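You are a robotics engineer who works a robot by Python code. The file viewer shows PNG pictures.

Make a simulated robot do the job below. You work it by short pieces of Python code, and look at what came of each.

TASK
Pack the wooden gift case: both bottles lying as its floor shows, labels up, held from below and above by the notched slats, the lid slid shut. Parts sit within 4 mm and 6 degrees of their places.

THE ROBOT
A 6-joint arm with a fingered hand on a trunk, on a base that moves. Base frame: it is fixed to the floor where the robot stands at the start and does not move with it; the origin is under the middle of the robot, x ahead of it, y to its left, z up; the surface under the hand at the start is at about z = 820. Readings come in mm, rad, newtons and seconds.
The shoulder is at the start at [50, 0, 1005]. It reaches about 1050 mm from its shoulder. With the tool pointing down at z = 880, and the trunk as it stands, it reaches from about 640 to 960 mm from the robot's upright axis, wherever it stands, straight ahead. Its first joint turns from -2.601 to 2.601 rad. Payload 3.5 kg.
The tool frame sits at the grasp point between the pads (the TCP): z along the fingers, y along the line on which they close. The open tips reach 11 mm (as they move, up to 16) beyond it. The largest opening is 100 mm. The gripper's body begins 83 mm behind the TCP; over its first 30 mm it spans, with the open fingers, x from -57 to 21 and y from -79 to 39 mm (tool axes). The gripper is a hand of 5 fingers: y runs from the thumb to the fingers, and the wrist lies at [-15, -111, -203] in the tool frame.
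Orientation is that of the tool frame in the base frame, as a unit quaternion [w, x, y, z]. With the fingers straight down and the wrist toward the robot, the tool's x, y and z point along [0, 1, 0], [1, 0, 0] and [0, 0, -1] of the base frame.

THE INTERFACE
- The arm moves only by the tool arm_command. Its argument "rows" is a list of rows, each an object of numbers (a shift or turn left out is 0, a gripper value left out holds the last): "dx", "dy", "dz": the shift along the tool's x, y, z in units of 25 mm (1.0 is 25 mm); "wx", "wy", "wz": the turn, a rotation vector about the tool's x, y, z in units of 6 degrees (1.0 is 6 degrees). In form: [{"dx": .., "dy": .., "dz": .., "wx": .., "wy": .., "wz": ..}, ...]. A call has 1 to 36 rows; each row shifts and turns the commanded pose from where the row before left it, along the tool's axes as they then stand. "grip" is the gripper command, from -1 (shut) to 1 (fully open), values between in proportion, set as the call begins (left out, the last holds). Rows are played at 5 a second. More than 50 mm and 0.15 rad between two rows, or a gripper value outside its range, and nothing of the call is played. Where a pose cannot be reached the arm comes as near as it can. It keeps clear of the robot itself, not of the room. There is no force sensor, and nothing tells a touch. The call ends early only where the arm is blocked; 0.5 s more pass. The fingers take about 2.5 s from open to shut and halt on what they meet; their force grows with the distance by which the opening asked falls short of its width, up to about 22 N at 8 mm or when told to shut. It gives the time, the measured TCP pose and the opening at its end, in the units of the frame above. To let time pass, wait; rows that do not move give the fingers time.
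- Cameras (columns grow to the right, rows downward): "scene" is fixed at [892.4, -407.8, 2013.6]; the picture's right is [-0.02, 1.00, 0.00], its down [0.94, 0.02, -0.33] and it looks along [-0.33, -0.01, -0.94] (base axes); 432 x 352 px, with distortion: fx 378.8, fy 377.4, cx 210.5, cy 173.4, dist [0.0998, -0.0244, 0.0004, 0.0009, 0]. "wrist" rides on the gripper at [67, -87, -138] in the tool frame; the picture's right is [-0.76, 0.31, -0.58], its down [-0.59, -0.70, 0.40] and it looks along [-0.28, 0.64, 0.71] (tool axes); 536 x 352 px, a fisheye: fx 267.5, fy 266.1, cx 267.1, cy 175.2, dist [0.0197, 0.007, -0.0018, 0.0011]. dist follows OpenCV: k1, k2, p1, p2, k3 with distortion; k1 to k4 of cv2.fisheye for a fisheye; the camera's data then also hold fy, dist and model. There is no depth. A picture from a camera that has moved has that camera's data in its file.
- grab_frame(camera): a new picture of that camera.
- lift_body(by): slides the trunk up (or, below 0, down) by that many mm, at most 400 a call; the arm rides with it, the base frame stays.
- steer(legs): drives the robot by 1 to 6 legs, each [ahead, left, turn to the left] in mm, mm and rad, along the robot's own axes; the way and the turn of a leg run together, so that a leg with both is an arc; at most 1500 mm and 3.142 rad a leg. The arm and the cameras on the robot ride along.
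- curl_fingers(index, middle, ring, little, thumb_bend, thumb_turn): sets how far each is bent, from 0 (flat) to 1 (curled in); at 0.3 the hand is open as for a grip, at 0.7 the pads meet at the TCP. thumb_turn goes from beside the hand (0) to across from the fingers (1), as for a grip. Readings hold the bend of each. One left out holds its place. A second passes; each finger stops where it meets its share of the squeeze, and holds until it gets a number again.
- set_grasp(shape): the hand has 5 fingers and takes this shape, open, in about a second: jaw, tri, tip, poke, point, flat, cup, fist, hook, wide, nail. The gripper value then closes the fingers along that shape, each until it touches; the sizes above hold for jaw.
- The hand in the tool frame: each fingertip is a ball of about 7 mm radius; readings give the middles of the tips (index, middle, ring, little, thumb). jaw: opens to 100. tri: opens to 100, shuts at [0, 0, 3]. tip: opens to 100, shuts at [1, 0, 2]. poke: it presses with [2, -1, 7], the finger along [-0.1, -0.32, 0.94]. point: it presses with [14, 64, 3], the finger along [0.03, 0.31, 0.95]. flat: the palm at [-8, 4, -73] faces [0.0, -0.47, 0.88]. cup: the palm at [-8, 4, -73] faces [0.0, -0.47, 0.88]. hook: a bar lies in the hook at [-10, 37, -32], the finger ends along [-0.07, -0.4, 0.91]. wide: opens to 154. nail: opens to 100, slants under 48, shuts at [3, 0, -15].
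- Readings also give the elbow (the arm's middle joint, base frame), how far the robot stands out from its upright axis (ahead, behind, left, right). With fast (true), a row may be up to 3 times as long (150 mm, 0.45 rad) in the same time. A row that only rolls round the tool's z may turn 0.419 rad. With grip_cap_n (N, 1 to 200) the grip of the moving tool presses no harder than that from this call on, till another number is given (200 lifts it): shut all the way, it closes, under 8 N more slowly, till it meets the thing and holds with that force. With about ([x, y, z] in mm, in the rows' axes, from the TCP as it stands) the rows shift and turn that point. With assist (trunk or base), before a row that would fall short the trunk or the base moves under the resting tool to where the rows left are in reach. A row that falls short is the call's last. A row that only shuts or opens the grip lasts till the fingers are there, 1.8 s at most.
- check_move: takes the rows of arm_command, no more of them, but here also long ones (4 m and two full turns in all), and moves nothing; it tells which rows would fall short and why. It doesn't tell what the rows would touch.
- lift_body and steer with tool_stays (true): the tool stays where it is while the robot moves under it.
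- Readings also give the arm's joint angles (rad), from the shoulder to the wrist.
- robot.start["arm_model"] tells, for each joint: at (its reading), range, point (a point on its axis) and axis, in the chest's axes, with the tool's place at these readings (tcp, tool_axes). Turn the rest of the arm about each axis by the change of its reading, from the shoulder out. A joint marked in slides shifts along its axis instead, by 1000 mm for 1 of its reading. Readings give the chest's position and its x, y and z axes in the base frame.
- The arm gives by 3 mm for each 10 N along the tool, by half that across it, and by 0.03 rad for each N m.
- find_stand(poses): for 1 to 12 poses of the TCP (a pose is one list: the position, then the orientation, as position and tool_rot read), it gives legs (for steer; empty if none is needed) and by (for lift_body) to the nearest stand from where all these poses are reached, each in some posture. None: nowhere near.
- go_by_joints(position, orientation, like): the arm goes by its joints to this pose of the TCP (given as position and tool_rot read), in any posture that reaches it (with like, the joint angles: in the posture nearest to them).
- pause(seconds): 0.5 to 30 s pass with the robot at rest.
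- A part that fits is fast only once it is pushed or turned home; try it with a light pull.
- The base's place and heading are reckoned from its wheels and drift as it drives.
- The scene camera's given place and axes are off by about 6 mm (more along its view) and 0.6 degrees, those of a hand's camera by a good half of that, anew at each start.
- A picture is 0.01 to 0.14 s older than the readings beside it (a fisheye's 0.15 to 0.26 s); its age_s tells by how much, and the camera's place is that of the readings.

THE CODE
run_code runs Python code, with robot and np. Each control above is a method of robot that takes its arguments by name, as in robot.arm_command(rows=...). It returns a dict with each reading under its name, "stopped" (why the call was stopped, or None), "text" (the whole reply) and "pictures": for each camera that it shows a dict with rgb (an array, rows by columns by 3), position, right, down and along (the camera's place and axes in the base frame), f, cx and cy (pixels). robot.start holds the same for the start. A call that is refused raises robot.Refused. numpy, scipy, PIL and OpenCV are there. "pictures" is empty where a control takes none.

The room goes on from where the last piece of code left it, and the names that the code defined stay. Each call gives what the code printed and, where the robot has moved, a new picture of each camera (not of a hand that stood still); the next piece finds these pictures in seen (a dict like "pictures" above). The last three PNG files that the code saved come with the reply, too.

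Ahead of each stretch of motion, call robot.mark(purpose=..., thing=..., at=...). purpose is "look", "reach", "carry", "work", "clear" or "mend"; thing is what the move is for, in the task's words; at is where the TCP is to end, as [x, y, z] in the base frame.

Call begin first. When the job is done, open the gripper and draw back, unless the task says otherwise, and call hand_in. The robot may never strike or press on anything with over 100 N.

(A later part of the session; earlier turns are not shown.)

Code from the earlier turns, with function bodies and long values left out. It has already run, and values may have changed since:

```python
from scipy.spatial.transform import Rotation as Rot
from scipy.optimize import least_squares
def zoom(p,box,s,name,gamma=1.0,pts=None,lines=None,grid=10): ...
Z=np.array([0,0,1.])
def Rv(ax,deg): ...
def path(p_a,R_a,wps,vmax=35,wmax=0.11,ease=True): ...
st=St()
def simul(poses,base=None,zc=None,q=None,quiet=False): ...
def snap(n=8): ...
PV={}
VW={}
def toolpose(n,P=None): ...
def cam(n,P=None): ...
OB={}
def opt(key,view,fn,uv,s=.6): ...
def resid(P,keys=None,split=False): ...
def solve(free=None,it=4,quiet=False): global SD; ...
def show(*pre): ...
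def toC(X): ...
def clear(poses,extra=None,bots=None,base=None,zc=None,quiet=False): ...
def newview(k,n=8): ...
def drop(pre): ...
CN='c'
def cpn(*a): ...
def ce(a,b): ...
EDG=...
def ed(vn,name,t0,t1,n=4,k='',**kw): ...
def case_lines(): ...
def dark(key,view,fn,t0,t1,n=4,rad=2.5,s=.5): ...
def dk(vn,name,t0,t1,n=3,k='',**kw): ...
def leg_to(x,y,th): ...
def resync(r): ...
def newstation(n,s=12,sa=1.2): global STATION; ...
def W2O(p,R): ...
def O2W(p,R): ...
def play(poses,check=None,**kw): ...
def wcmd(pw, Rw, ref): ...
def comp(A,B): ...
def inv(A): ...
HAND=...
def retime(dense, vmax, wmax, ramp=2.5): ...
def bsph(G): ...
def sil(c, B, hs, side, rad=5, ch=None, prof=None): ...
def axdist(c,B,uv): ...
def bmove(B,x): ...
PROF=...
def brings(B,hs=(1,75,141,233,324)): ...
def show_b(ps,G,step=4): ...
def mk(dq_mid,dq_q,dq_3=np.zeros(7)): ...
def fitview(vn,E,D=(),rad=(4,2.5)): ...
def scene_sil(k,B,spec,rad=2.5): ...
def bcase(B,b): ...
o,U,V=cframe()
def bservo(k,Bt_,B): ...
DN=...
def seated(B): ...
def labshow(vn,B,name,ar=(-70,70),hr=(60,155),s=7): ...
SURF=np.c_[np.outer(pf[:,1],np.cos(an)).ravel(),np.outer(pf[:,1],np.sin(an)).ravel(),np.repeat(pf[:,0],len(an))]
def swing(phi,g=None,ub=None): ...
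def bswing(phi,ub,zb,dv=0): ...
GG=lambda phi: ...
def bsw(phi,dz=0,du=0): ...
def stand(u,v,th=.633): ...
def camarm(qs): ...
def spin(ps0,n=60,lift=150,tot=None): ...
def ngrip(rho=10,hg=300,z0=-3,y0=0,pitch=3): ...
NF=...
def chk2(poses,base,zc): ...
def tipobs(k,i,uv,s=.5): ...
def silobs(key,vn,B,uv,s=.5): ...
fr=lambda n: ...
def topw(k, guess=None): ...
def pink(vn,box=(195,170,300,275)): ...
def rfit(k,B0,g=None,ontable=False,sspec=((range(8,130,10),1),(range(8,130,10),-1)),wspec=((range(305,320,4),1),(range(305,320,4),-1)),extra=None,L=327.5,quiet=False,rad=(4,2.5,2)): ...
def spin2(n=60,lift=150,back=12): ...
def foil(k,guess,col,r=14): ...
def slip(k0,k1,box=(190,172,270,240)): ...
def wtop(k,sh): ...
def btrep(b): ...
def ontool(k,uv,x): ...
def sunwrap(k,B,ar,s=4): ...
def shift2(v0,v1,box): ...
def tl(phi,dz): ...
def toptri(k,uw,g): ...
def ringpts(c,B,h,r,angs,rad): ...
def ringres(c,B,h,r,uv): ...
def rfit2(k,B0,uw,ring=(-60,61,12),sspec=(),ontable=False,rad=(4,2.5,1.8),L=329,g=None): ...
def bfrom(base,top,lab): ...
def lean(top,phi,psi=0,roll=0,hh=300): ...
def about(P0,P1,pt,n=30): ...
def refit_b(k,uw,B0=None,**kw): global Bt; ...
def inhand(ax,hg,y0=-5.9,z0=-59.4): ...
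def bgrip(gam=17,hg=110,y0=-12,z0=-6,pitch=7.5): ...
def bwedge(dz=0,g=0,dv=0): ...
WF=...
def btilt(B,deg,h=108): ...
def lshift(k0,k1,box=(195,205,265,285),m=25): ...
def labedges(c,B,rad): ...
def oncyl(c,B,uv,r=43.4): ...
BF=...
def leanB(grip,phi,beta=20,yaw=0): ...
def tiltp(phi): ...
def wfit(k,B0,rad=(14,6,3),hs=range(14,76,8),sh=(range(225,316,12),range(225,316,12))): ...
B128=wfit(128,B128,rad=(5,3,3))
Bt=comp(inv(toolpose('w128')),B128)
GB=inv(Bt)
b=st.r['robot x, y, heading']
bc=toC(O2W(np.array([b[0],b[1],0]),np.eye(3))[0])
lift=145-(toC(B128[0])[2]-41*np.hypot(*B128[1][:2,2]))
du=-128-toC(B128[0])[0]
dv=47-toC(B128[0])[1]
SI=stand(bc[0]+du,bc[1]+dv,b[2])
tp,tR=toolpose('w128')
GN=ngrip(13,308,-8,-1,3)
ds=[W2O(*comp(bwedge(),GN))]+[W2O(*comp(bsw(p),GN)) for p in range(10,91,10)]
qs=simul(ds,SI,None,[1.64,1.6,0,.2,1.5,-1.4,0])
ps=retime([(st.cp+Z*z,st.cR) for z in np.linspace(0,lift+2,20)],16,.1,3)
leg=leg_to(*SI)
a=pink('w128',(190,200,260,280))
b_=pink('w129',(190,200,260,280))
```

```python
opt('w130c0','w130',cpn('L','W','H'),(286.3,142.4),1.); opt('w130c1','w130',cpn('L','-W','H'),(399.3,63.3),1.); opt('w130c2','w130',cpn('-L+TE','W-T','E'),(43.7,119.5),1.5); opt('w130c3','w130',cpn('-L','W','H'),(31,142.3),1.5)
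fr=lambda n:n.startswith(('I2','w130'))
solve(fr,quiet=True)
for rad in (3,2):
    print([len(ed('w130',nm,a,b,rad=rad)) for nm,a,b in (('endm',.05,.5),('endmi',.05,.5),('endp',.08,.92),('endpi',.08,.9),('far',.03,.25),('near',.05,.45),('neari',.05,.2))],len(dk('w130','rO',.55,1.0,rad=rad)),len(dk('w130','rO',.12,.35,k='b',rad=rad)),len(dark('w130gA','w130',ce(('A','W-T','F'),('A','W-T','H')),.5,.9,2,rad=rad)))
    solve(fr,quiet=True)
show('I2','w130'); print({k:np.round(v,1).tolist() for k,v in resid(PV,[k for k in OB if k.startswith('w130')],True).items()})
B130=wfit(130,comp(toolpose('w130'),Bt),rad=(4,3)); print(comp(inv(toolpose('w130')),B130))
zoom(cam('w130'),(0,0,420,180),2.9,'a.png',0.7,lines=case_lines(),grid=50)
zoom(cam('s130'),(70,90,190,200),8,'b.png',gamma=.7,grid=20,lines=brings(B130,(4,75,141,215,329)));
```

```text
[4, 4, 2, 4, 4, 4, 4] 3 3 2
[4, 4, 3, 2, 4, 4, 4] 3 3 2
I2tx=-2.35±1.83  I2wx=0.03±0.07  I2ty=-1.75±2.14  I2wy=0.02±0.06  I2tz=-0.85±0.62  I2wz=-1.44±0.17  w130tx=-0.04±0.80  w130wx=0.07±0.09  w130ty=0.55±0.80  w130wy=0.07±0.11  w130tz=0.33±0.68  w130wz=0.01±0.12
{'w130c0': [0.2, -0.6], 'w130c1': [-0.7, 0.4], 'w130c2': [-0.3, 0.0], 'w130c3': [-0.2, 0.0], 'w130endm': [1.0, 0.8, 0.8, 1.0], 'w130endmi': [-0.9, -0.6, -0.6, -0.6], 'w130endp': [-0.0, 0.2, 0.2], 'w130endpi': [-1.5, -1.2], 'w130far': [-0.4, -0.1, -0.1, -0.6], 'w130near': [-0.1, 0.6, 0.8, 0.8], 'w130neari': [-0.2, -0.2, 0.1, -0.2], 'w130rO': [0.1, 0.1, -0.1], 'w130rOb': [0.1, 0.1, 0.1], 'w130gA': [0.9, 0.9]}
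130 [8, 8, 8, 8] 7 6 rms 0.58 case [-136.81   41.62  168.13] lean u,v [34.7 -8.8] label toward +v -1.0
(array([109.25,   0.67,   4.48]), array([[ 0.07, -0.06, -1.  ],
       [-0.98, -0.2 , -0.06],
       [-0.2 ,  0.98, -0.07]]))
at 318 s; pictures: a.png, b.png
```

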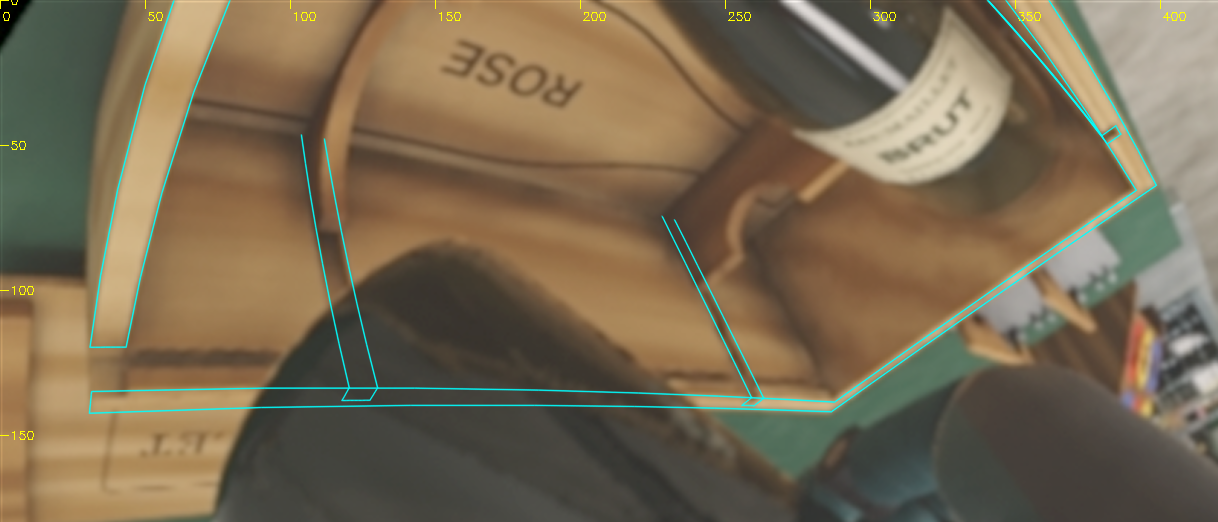

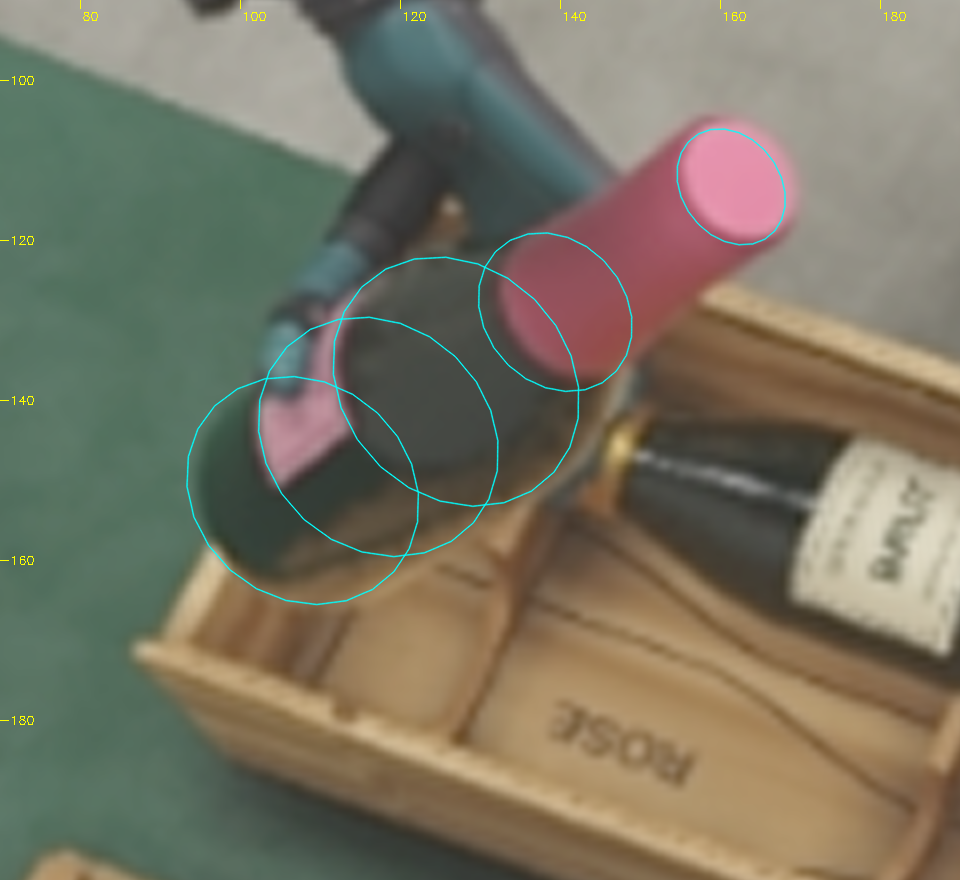

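```python
Bt=comp(inv(toolpose('w130')),B130); GB=inv(Bt)
def bs2(phi,g,dz=0,dv=0,psi=0):
    s=swing(phi,g); B=bswing(phi,s[0],s[1]+dz,dv)
    return B[0],Rv(U,psi*np.sign((Rv(U,1)@Z)@V))@B[1]
W_=[B130,bs2(32,8,85,-1.5,-5),bs2(27,7,35,-.5,-2),bs2(20,6,9,0,-.5),bs2(14,4,2.5)]
print([toC(B[0]).round(1).tolist() for B in W_],[np.degrees(B[1][:,2]@V).round(1) for B in W_])
wp=[wcmd(*comp(B,GB),'w130') for B in W_[1:]]
d=path(st.cp,st.cR,wp,2,.006,ease=False)
zs=np.array([toC(comp(O2W(*p),Bt)[0])[2] for p in d]); vm=np.interp(zs,[35,50,100],[3,7,15])
ps=retime([(st.cp,st.cR)]+d,np.r_[15,vm],.035,3); simul(ps); clear([O2W(*p) for p in ps],BF,bots={})
for p in ps[::2]:
    B=comp(O2W(*p),Bt); X=toC(B[0]+SURF[::7]@B[1].T); m=X[:,2]<126; m2=X[:,2]<112
    print(toC(B[0]).round(0),'gap end',(X[m2,0].min()+172.7).round(1) if m2.any() else '-','gap far',(99.7-X[m,1].max()).round(1) if m.any() else '-',end=' | ')
play(ps)
newview(131); lshift(130,131,(190,200,260,280))
Bn=comp(toolpose('w131'),Bt); print(toC(Bn[0]))
zoom(cam('w131'),(0,0,536,352),2.3,'a.png',0.7,lines=case_lines()+brings(Bn,(4,75)),grid=50)
zoom(cam('s131'),(70,90,190,200),8,'b.png',gamma=.7,grid=20,lines=brings(Bn,(4,141,215,329)));
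```

```text
[[-136.8, 41.6, 168.1], [-130.4, 47.3, 124.7], [-129.3, 48.3, 73.4], [-127.9, 48.8, 45.7], [-128.2, 48.8, 36.7]] [np.float64(-8.7), np.float64(-4.2), np.float64(-1.8), np.float64(-0.5), np.float64(-0.0)]
n 21 min margins [0.85 0.66 9.   0.4  1.55 0.52 0.27] min|q6| 1.35 end q [ 1.71  1.32  0.    0.23  1.31 -1.49  2.73] max step [0.01 0.02 0.   0.01 0.02 0.02 0.01]
{'hand/case': (24.6, 13, 9), 'arm/case': (69.0, 20, 0), 'held/case': (39.9, 20, 4)}
[-136.   42.  167.] gap end - gap far - | [-133.   45.  153.] gap end - gap far - | [-130.   47.  132.] gap end 73.7 gap far 16.1 | [-128.   48.  109.] gap end 36.6 gap far 9.7 | [-128.   48.   86.] gap end 8.8 gap far 8.9 | [-128.   48.   69.] gap end 7.9 gap far 8.9 | [-128.   48.   56.] gap end 7.5 gap far 8.6 | [-127.   49.   47.] gap end 6.8 gap far 8.3 | [-127.   49.   41.] gap end 6.1 gap far 8.0 | [-127.   49.   38.] gap end 5.1 gap far 8.1 | [-127.   49.   37.] gap end 4.8 gap far 8.2 | t 322.8 stopped None pos [ 510.2 -670.2  961.8] err [-0.94 -1.79 -0.51] rot err deg [-0.21 -0.11  0.21] gap 85.6
 q [1.712, 1.321, 0.0, 0.229, 1.306, -1.491, 2.724] chest [-78.4, -181.1, 1209.8] base [-80.5, -175.6, 0.665]
 tips [[9.5, 44.1, 3.0], [-11.0, 40.4, 5.8], [-27.7, 39.1, 2.8], [-45.7, 37.5, -13.0], [-0.6, -56.6, 3.6]] bend [0.41, 0.43, 0.44, 0.47, 0.24, 0.99]
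label shift px 130 131 [-0.5   0.62] 0.937
[-129.54   48.98   37.05]
at 323 s; pictures: scene, wrist, a.png, b.png
```

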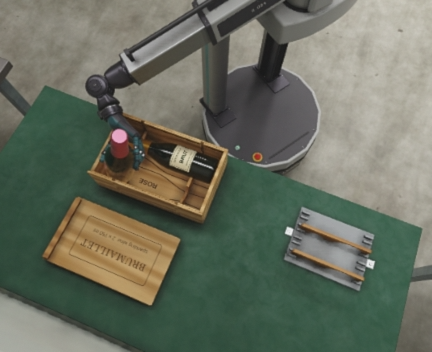

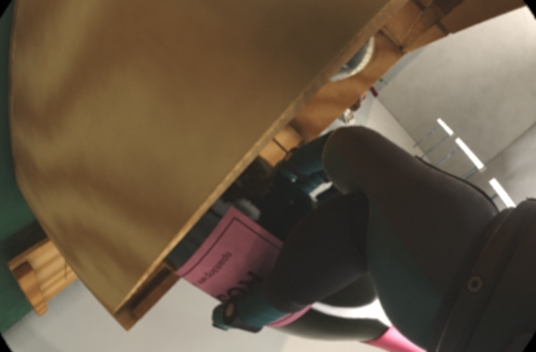

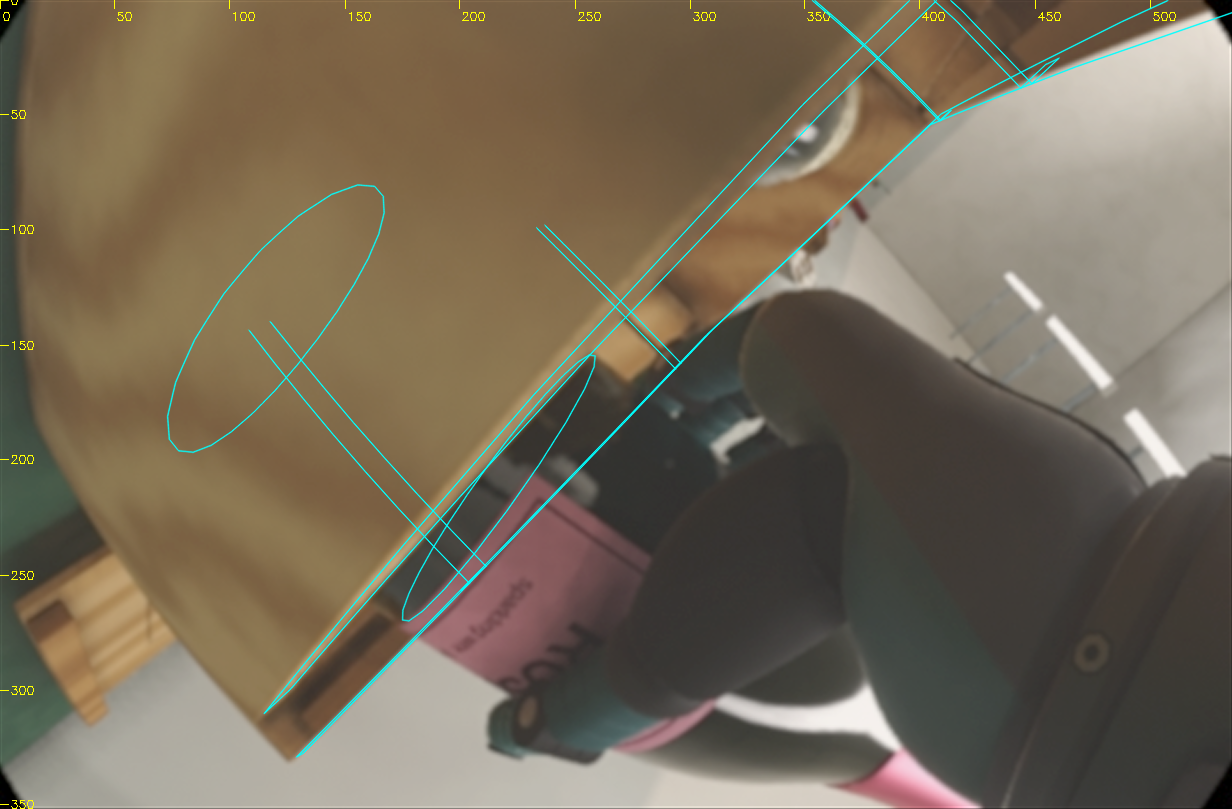

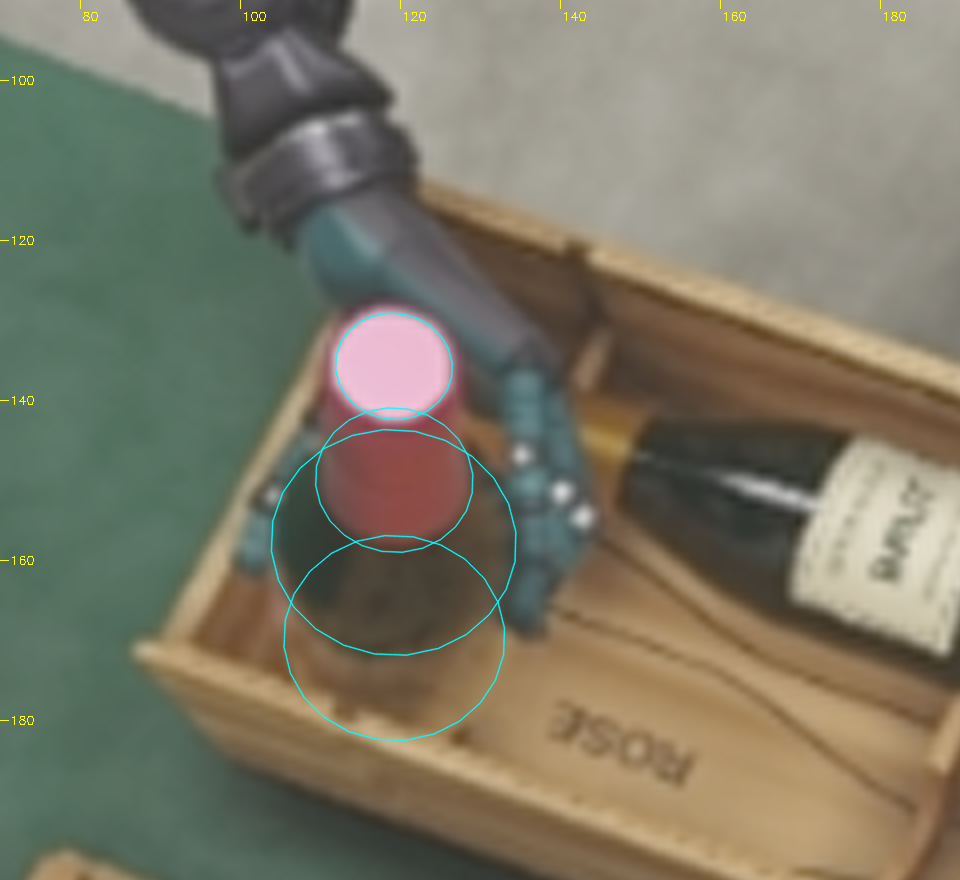

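```python
fr=lambda n:n.startswith(('w131',))
print([len(ed('w131',nm,a,b,rad=5)) for nm,a,b in (('endm',.05,.5),)]); opt('w131c3','w131',cpn('-L','W','H'),(127.5,331),1.)
drop('w131endm'); solve(fr,quiet=True); show('w131'); print(resid(PV,['w131c3']))
Bn=comp(toolpose('w131'),Bt); print(toC(Bn[0]))
W_=[bs2(8,3,.8),bs2(3,1.3,-1),bs2(0,.3,-3.5)]
wp=[wcmd(*comp(B,GB),'w131') for B in W_]
d=path(st.cp,st.cR,wp,.5,.004,ease=False)
ps=retime([(st.cp,st.cR)]+d,4,.025,2.5); simul(ps); clear([O2W(*p) for p in ps],BF,bots={})
play(ps)
newview(132); lshift(131,132,(190,200,260,280))
Bn=comp(toolpose('w132'),Bt); print(toC(Bn[0]),np.degrees([Bn[1][:,2]@U,Bn[1][:,2]@V]))
zoom(cam('w132'),(0,0,536,352),2.3,'a.png',0.7,lines=case_lines()+brings(Bn,(75,)),grid=50)
zoom(cam('s132'),(60,90,180,200),8,'b.png',gamma=.7,grid=20,lines=brings(bwedge(),(141,215,329)));
print(shift2('s130','s132',(190,150,230,225)))
```

```text
[4]
w131tx=0.40±0.80  w131wx=0.01±0.12  w131ty=2.05±0.53  w131wy=0.00±0.12  w131tz=-0.07±0.52  w131wz=0.02±0.12
[ 0.57 -0.91]
[-128.6    48.81   36.86]
n 15 min margins [0.81 0.61 9.   0.24 1.39 0.41 0.16] min|q6| 1.49 end q [ 1.76  1.27  0.    0.27  1.47 -1.6   2.84] max step [0.   0.   0.   0.   0.01 0.01 0.01]
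{'hand/case': (6.3, 14, 8), 'hand/table': (57.2, 14, 9), 'arm/case': (53.0, 14, 0), 'held/case': (14.7, 14, 9)}
t 326.4 stopped None pos [ 500.7 -695.7  955.2] err [-2.33 -1.02  1.16] rot err deg [-0.05  0.18  0.09] gap 85.6
 q [1.754, 1.276, 0.0, 0.267, 1.463, -1.595, 2.84] chest [-80.2, -180.2, 1210.2] base [-80.5, -175.6, 0.665]
 tips [[9.3, 42.5, 3.1], [-11.5, 39.0, 5.3], [-28.8, 38.1, 2.9], [-45.3, 35.6, -12.9], [-2.2, -57.4, 4.1]] bend [0.42, 0.44, 0.44, 0.47, 0.23, 1.0]
label shift px 131 132 [ 25. -25.] 0.449
[-130.03   47.8    24.49] [-0.05  0.22]
(array([0., 0.]), 0.996)
at 326 s; pictures: scene, wrist, a.png, b.png
```

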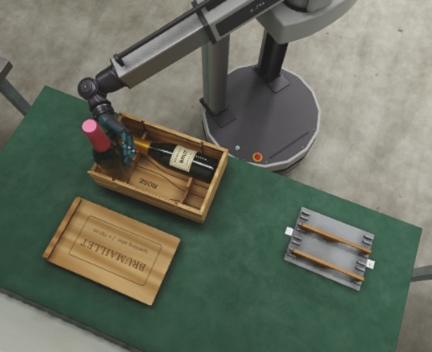

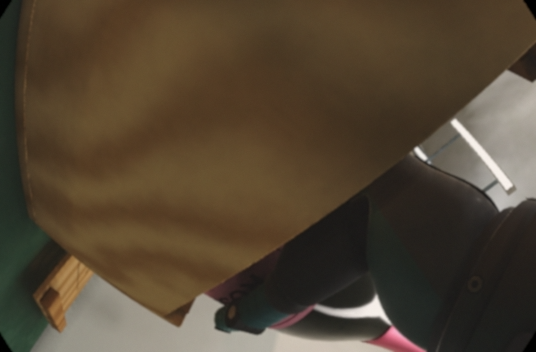

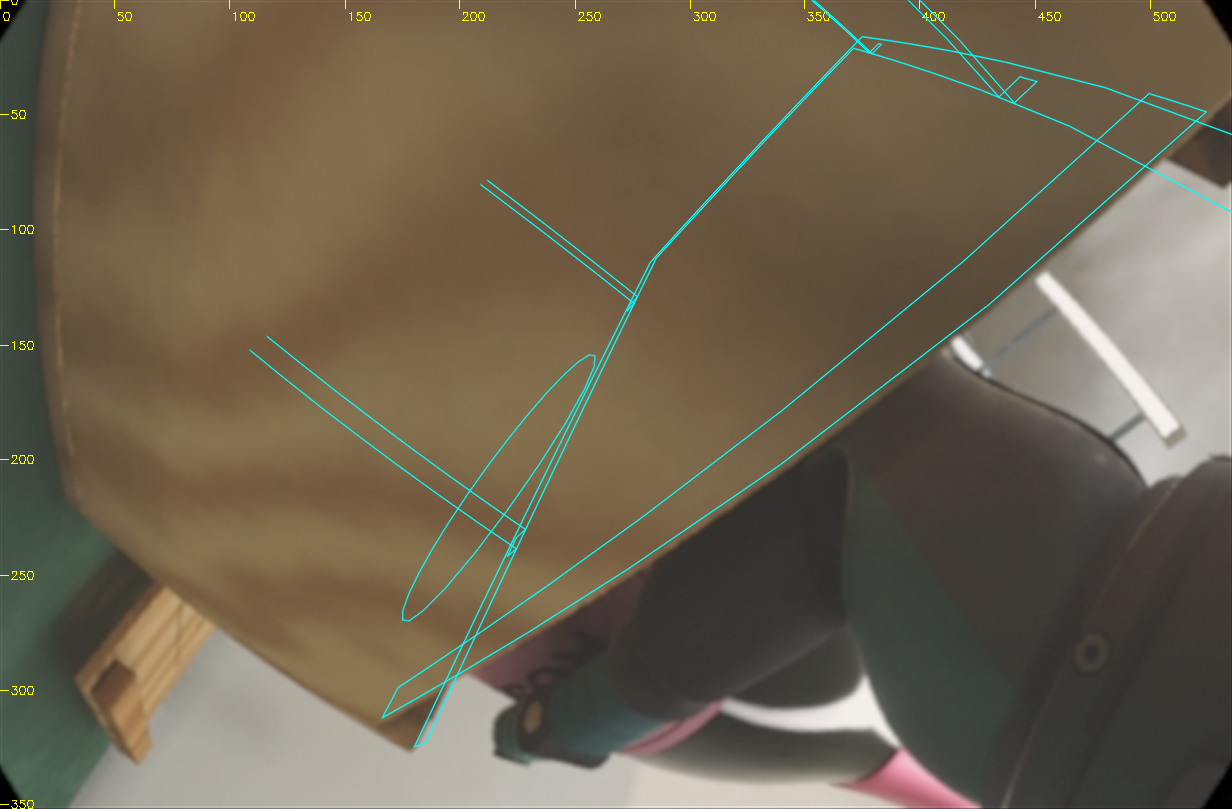

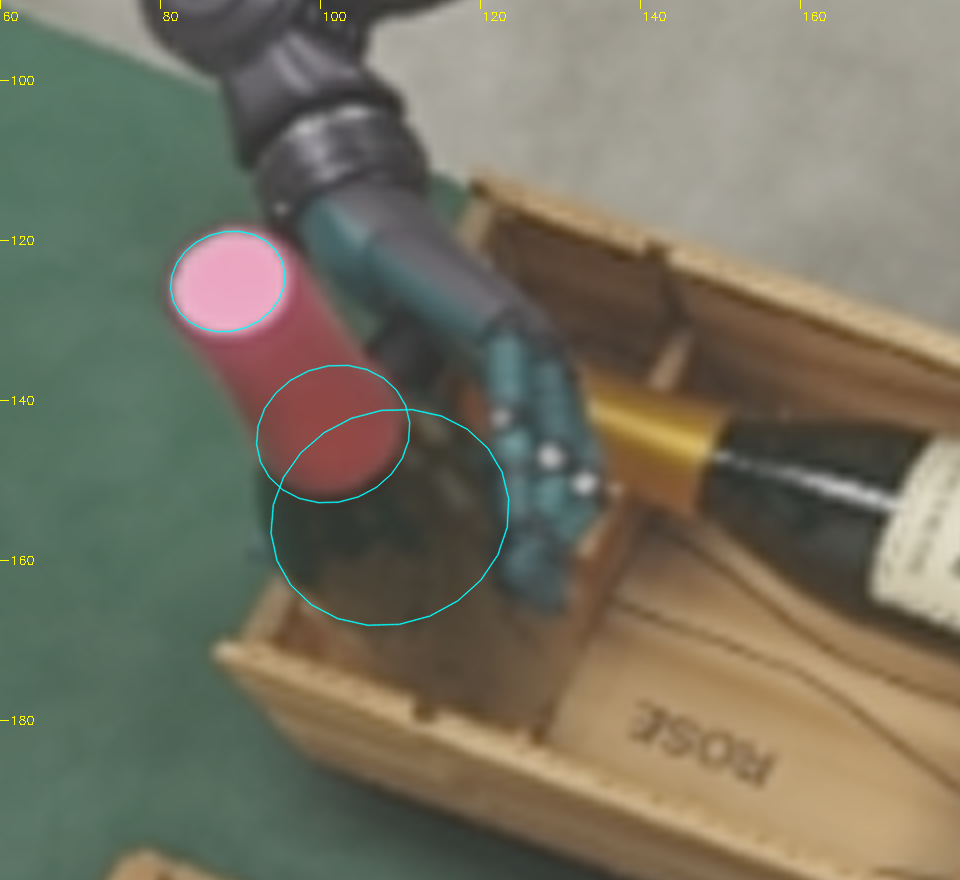

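```python
from PIL import Image
w,s=snap(8)
Image.fromarray(np.clip(w['rgb'],0,255).astype(np.uint8)).resize((1072,704),Image.LANCZOS).save('w.png')
Image.fromarray(np.clip(s['rgb'],0,255).astype(np.uint8)).resize((1296,1056),Image.LANCZOS).save('s.png')
```

```text
at 326 s; pictures: w.png, s.png
```

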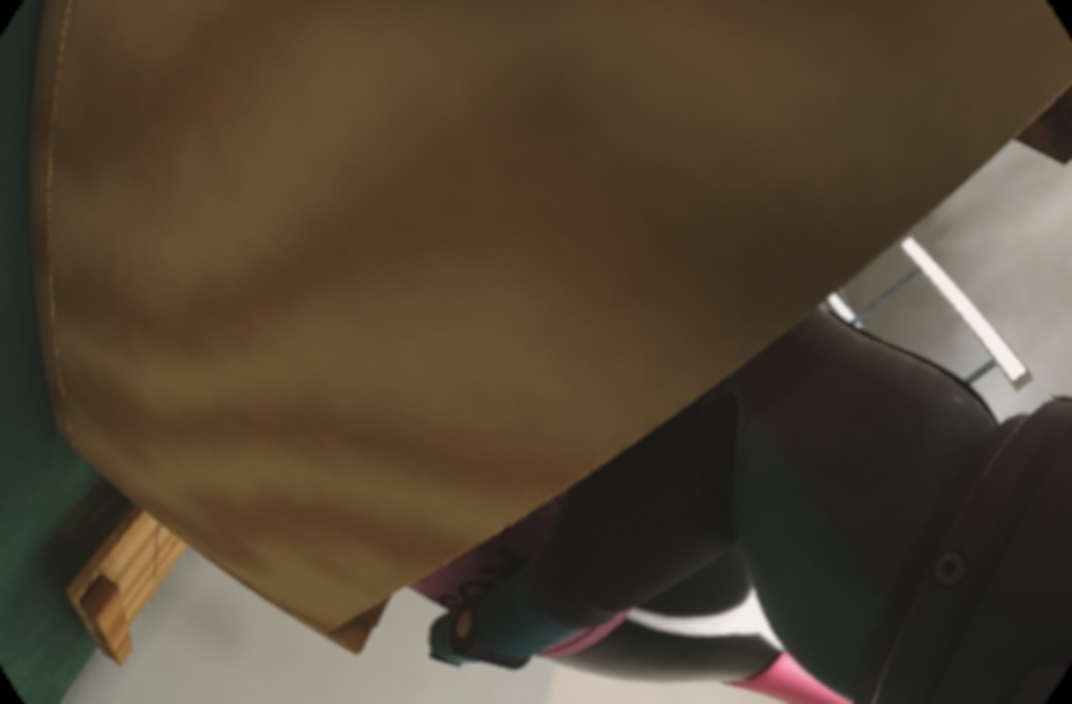

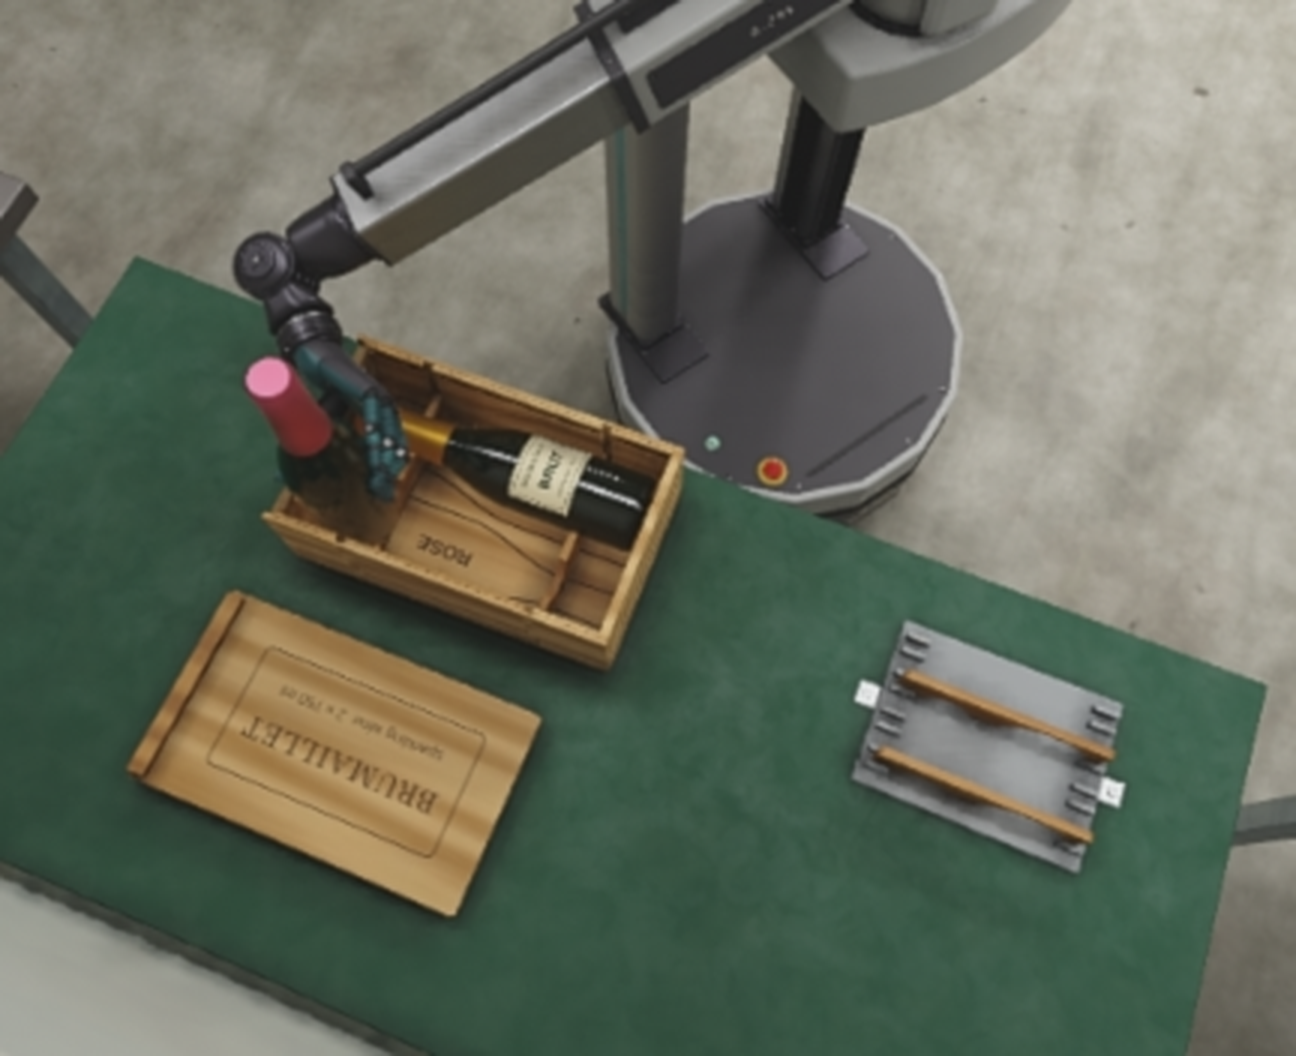

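```python
import linecache
ks=sorted([k for k in linecache.cache if k.startswith('code')],key=lambda s:int(''.join(c for c in s if c.isdigit()) or 0))
robot.mark(purpose='carry',thing='rosé bottle',at=(st.cp-[0,0,3]).tolist())
t0=np.array(st.r['fingertips']) if not isinstance(st.r['fingertips'],dict) else st.r['fingertips']; p0=st.p.copy(); R0=st.R.copy()
play([(st.cp-[0,0,1.5],st.cR),(st.cp-[0,0,3],st.cR)])
newview(133)
print(t0,st.r['fingertips'],st.p-p0,st.p-st.cp,np.degrees(Rot.from_matrix(st.R@R0.T).as_rotvec()),np.degrees(Rot.from_matrix(st.R@st.cR.T).as_rotvec()))
print('bottle top shift',shift2('s132','s133',(78,114,112,150)))
print('case',shift2('s132','s133',(190,150,230,225)))
lshift(132,133,(205,250,280,305))
```

```text
t 327.0 stopped None pos [ 501.2 -695.7  953.8] err [-1.83 -1.02  2.76] rot err deg [0.11 0.17 0.08] gap 85.6
 q [1.754, 1.274, 0.0, 0.267, 1.463, -1.595, 2.84] chest [-81.0, -180.2, 1209.0] base [-80.5, -175.6, 0.665]
 tips [[7.6, 43.6, 3.4], [-11.5, 39.0, 5.3], [-28.8, 38.1, 2.9], [-45.3, 35.6, -12.9], [-2.8, -57.1, 4.5]] bend [0.42, 0.44, 0.44, 0.47, 0.23, 1.0]
[[  9.3  42.5   3.1]
 [-11.5  39.    5.3]
 [-28.8  38.1   2.9]
 [-45.3  35.6 -12.9]
 [ -2.2 -57.4   4.1]] [[7.6, 43.6, 3.4], [-11.5, 39.0, 5.3], [-28.8, 38.1, 2.9], [-45.3, 35.6, -12.9], [-2.8, -57.1, 4.5]] [ 0.5  0.  -1.4] [-1.83 -1.02  2.76] [ 0.16 -0.01 -0.01] [0.11 0.17 0.08]
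bottle top shift (array([-0.1,  0.2]), 0.997)
case (array([0., 0.]), 0.999)
label shift px 132 133 [0.5 0.5] 0.994
at 327 s; pictures: scene, wrist
```

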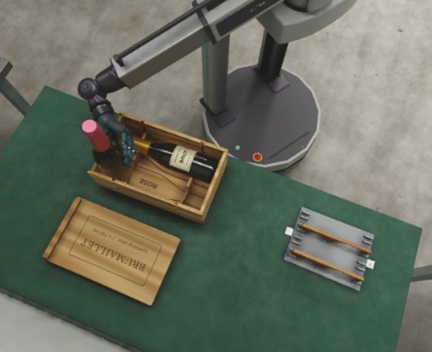

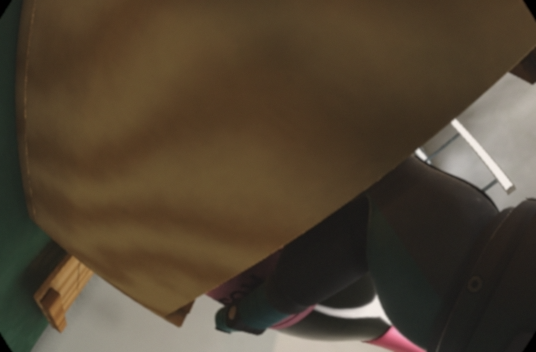

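```python
print('label',shift2('w132','w133',(222,262,256,300)))
print('corner',shift2('w132','w133',(150,300,200,335)))
print('lid',shift2('w132','w133',(30,270,70,335)))
print('thumb',shift2('w132','w133',(212,305,262,338)))
a=zoom(cam('w132'),(140,220,340,350),5,'a.png',0.5,grid=20); b=zoom(cam('w133'),(140,220,340,350),5,'b.png',0.5,grid=20)
for k in ['clear','HAND','FING','NF','BF','WF']:
    v=globals()[k]; print(k, type(v), getattr(v,'shape',None) if not isinstance(v,list) else len(v))
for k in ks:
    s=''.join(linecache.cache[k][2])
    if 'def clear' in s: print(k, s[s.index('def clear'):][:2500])
```

```text
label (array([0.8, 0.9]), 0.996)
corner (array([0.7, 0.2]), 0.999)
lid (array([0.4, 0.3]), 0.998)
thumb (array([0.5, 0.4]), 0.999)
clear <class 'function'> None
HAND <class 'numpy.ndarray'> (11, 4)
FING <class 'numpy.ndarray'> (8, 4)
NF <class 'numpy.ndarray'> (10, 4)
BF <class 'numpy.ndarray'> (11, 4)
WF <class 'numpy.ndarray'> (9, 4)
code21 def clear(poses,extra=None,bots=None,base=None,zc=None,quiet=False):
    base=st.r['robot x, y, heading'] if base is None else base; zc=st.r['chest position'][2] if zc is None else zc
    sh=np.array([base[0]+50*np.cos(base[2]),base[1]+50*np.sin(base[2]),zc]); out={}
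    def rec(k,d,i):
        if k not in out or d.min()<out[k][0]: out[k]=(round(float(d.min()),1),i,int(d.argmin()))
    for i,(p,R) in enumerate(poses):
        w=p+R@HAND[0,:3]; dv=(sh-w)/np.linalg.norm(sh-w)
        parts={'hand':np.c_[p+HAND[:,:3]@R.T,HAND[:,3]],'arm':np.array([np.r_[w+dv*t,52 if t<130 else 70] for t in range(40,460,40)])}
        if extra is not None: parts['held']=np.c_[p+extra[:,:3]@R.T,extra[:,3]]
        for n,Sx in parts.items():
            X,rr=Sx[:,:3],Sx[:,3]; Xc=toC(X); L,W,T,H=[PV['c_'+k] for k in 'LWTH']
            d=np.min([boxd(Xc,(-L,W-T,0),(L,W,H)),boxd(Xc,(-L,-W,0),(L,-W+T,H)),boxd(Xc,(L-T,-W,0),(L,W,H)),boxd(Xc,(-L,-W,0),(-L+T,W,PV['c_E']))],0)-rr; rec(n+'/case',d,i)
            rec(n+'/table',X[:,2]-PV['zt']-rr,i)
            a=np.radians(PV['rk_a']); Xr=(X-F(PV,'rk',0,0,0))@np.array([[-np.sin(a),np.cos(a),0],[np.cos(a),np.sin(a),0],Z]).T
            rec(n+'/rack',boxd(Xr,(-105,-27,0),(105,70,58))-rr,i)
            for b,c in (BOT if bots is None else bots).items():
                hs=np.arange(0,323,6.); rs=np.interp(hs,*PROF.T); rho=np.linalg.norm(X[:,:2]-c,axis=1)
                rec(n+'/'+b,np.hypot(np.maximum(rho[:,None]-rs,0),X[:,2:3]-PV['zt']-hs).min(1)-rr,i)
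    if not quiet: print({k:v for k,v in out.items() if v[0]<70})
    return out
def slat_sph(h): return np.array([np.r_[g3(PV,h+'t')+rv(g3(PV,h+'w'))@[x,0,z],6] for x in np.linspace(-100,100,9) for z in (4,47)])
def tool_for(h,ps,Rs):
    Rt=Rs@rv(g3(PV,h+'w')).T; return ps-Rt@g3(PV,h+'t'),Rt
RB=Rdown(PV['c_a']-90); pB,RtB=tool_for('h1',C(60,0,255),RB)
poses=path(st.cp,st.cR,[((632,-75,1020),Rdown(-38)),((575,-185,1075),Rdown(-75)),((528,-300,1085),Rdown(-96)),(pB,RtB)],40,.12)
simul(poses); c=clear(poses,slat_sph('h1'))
at 327 s; pictures: a.png, b.png
```

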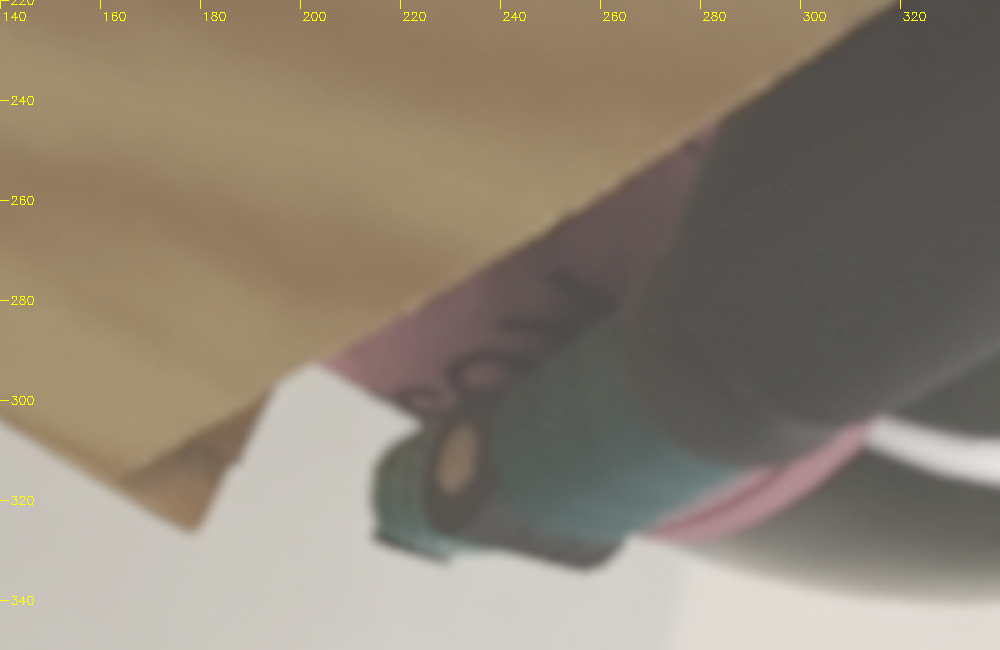

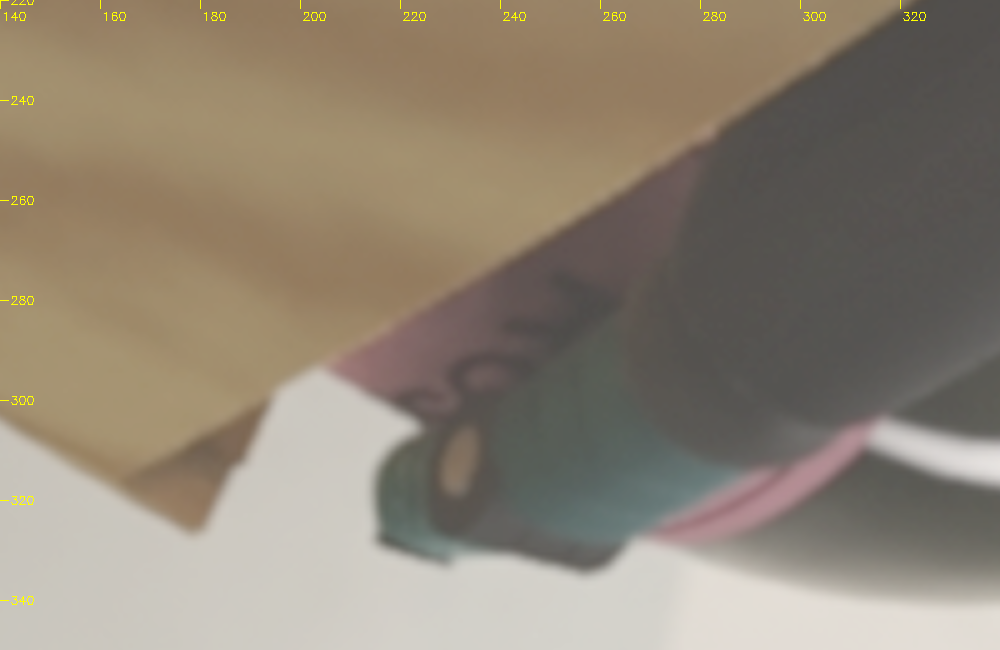

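```python
Tw=toolpose('w132'); print(toC(Tw[0]),[np.round([Tw[1][:,i]@U,Tw[1][:,i]@V,Tw[1][2,i]],2) for i in range(3)])
print(HAND.round(0).tolist()); print(BF.round(0).tolist()); print(NF.round(0).tolist()); print(WF.round(0).tolist())
Bw=bwedge(); print(toC(Bw[0]), comp(inv(Tw),Bw))
```

```text
[-123.76   50.24  133.62] [array([-0.07, -0.06, -1.  ]), array([ 0.98, -0.2 , -0.06]), array([ 0.2 ,  0.98, -0.07])]
[[-15.0, -111.0, -203.0, 47.0], [-15.0, -78.0, -158.0, 40.0], [-15.0, -48.0, -118.0, 33.0], [0.0, -10.0, -95.0, 22.0], [-35.0, -10.0, -95.0, 24.0], [2.0, 22.0, -75.0, 15.0], [-20.0, 24.0, -75.0, 15.0], [-42.0, 20.0, -78.0, 15.0], [0.0, -35.0, -65.0, 22.0], [73.0, -93.0, -146.0, 19.0], [40.0, -86.0, -152.0, 9.0]]
[[6.0, 38.0, 4.0, 8.0], [-11.0, 36.0, 5.0, 8.0], [-28.0, 38.0, 0.0, 8.0], [-43.0, 38.0, -14.0, 8.0], [0.0, -58.0, 2.0, 8.0], [8.0, 42.0, -35.0, 10.0], [-11.0, 48.0, -33.0, 10.0], [-28.0, 42.0, -35.0, 10.0], [0.0, -60.0, -20.0, 11.0], [0.0, -45.0, -52.0, 13.0], [10.0, 36.0, -78.0, 12.0]]
[[6.0, 28.0, 3.0, 7.0], [-11.0, 28.0, 4.0, 7.0], [0.0, -28.0, 3.0, 7.0], [6.0, 40.0, -35.0, 8.0], [-11.0, 47.0, -33.0, 8.0], [0.0, -37.0, -20.0, 8.0], [0.0, -42.0, -55.0, 13.0], [-28.0, 8.0, -35.0, 8.0], [-43.0, 5.0, -42.0, 8.0], [14.0, 20.0, -68.0, 10.0]]
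[[6.0, 70.0, -8.0, 8.0], [-11.0, 72.0, -4.0, 8.0], [-28.0, 72.0, -6.0, 8.0], [-43.0, 64.0, -21.0, 8.0], [0.0, -70.0, -2.0, 8.0], [6.0, 55.0, -35.0, 10.0], [-28.0, 55.0, -35.0, 10.0], [0.0, -68.0, -24.0, 11.0], [0.0, -48.0, -52.0, 13.0]]
[-129.8    48.8    27.17] (array([106.5 ,   0.54,   5.31]), array([[ 0.07, -0.06, -1.  ],
       [-0.98, -0.2 , -0.06],
       [-0.2 ,  0.98, -0.07]]))
at 327 s; pictures: none, as the robot has not moved
```

```python
import re
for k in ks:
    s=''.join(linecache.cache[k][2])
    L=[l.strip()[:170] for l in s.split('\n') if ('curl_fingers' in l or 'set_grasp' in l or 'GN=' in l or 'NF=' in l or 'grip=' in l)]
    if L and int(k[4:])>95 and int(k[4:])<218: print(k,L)
print(VW['w132'].keys())
```

```text
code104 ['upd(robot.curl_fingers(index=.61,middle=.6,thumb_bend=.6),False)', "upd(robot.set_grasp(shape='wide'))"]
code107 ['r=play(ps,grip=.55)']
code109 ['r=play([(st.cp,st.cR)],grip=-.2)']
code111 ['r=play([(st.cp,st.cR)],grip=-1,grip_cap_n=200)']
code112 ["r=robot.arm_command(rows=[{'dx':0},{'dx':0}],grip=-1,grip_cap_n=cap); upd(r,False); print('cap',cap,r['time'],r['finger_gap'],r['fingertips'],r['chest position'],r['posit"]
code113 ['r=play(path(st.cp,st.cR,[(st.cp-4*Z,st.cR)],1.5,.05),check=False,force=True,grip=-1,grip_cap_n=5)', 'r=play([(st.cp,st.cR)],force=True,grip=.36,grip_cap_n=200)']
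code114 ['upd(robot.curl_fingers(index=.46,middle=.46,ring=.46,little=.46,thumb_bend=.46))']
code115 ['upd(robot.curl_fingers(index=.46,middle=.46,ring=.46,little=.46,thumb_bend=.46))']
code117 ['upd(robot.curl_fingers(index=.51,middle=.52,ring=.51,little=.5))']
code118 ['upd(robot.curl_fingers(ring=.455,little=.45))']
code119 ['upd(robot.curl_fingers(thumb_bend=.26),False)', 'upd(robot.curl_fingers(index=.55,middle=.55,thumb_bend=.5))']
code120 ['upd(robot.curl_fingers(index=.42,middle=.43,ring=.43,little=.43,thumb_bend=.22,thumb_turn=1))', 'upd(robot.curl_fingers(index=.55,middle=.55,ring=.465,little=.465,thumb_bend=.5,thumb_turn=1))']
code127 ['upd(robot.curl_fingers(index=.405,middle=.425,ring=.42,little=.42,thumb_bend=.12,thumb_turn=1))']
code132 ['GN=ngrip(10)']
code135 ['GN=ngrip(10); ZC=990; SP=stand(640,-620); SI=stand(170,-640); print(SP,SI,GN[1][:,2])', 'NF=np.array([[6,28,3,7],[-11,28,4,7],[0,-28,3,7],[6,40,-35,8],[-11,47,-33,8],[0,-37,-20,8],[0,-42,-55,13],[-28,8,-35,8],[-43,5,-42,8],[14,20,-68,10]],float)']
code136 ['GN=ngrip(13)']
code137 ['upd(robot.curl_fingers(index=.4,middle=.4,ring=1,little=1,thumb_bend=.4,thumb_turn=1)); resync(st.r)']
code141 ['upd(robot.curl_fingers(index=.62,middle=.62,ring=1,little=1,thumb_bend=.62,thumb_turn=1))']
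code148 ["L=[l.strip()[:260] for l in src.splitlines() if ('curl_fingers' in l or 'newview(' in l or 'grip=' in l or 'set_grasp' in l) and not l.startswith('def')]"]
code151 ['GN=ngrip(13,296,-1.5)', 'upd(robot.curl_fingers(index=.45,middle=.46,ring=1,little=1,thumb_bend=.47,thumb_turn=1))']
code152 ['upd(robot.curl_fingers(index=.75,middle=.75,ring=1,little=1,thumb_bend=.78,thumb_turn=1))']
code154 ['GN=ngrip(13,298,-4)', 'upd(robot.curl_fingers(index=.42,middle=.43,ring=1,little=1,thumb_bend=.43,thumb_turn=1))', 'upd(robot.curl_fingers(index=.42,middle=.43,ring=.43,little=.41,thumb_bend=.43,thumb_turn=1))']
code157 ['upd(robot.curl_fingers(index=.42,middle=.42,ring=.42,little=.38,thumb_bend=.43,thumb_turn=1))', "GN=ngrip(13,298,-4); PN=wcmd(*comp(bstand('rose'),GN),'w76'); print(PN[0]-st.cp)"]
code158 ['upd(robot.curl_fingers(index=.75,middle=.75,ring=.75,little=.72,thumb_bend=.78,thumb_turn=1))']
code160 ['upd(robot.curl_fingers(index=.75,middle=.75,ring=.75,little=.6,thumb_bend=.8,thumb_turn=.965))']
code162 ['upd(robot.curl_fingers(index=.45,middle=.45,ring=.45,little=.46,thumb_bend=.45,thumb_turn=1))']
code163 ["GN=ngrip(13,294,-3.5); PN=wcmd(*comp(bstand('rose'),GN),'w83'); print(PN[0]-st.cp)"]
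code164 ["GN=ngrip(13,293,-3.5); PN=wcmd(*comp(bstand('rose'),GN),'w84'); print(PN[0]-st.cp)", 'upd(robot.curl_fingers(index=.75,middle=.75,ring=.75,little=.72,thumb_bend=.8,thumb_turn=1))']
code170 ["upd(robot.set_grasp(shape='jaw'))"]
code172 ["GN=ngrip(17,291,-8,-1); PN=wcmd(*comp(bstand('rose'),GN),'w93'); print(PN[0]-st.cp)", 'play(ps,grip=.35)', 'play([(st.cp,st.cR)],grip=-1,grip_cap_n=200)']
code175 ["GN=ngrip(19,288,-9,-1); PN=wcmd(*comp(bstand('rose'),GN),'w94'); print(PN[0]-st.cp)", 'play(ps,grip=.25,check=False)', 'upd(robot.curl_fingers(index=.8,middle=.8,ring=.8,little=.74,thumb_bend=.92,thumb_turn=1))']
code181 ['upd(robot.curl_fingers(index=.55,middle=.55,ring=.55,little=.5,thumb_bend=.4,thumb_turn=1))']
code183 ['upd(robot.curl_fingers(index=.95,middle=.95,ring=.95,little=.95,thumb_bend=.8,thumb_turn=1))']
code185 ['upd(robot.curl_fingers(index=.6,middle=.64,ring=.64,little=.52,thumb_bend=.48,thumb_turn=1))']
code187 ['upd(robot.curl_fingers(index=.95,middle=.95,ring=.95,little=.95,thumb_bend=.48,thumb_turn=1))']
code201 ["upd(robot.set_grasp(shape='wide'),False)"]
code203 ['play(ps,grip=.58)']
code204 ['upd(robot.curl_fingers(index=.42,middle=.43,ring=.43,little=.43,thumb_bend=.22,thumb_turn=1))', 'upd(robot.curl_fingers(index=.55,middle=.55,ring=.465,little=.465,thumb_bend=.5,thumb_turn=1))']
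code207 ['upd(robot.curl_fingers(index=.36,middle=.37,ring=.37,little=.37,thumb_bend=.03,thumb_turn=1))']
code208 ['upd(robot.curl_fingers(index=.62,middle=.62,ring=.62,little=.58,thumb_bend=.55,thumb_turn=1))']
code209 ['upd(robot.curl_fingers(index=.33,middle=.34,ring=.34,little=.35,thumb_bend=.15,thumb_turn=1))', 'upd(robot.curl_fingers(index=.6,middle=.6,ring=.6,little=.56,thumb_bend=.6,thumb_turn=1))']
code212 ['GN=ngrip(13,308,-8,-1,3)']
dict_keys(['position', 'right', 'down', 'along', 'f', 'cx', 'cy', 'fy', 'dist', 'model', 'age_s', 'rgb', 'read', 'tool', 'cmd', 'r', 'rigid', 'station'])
at 327 s; pictures: none, as the robot has not moved
```

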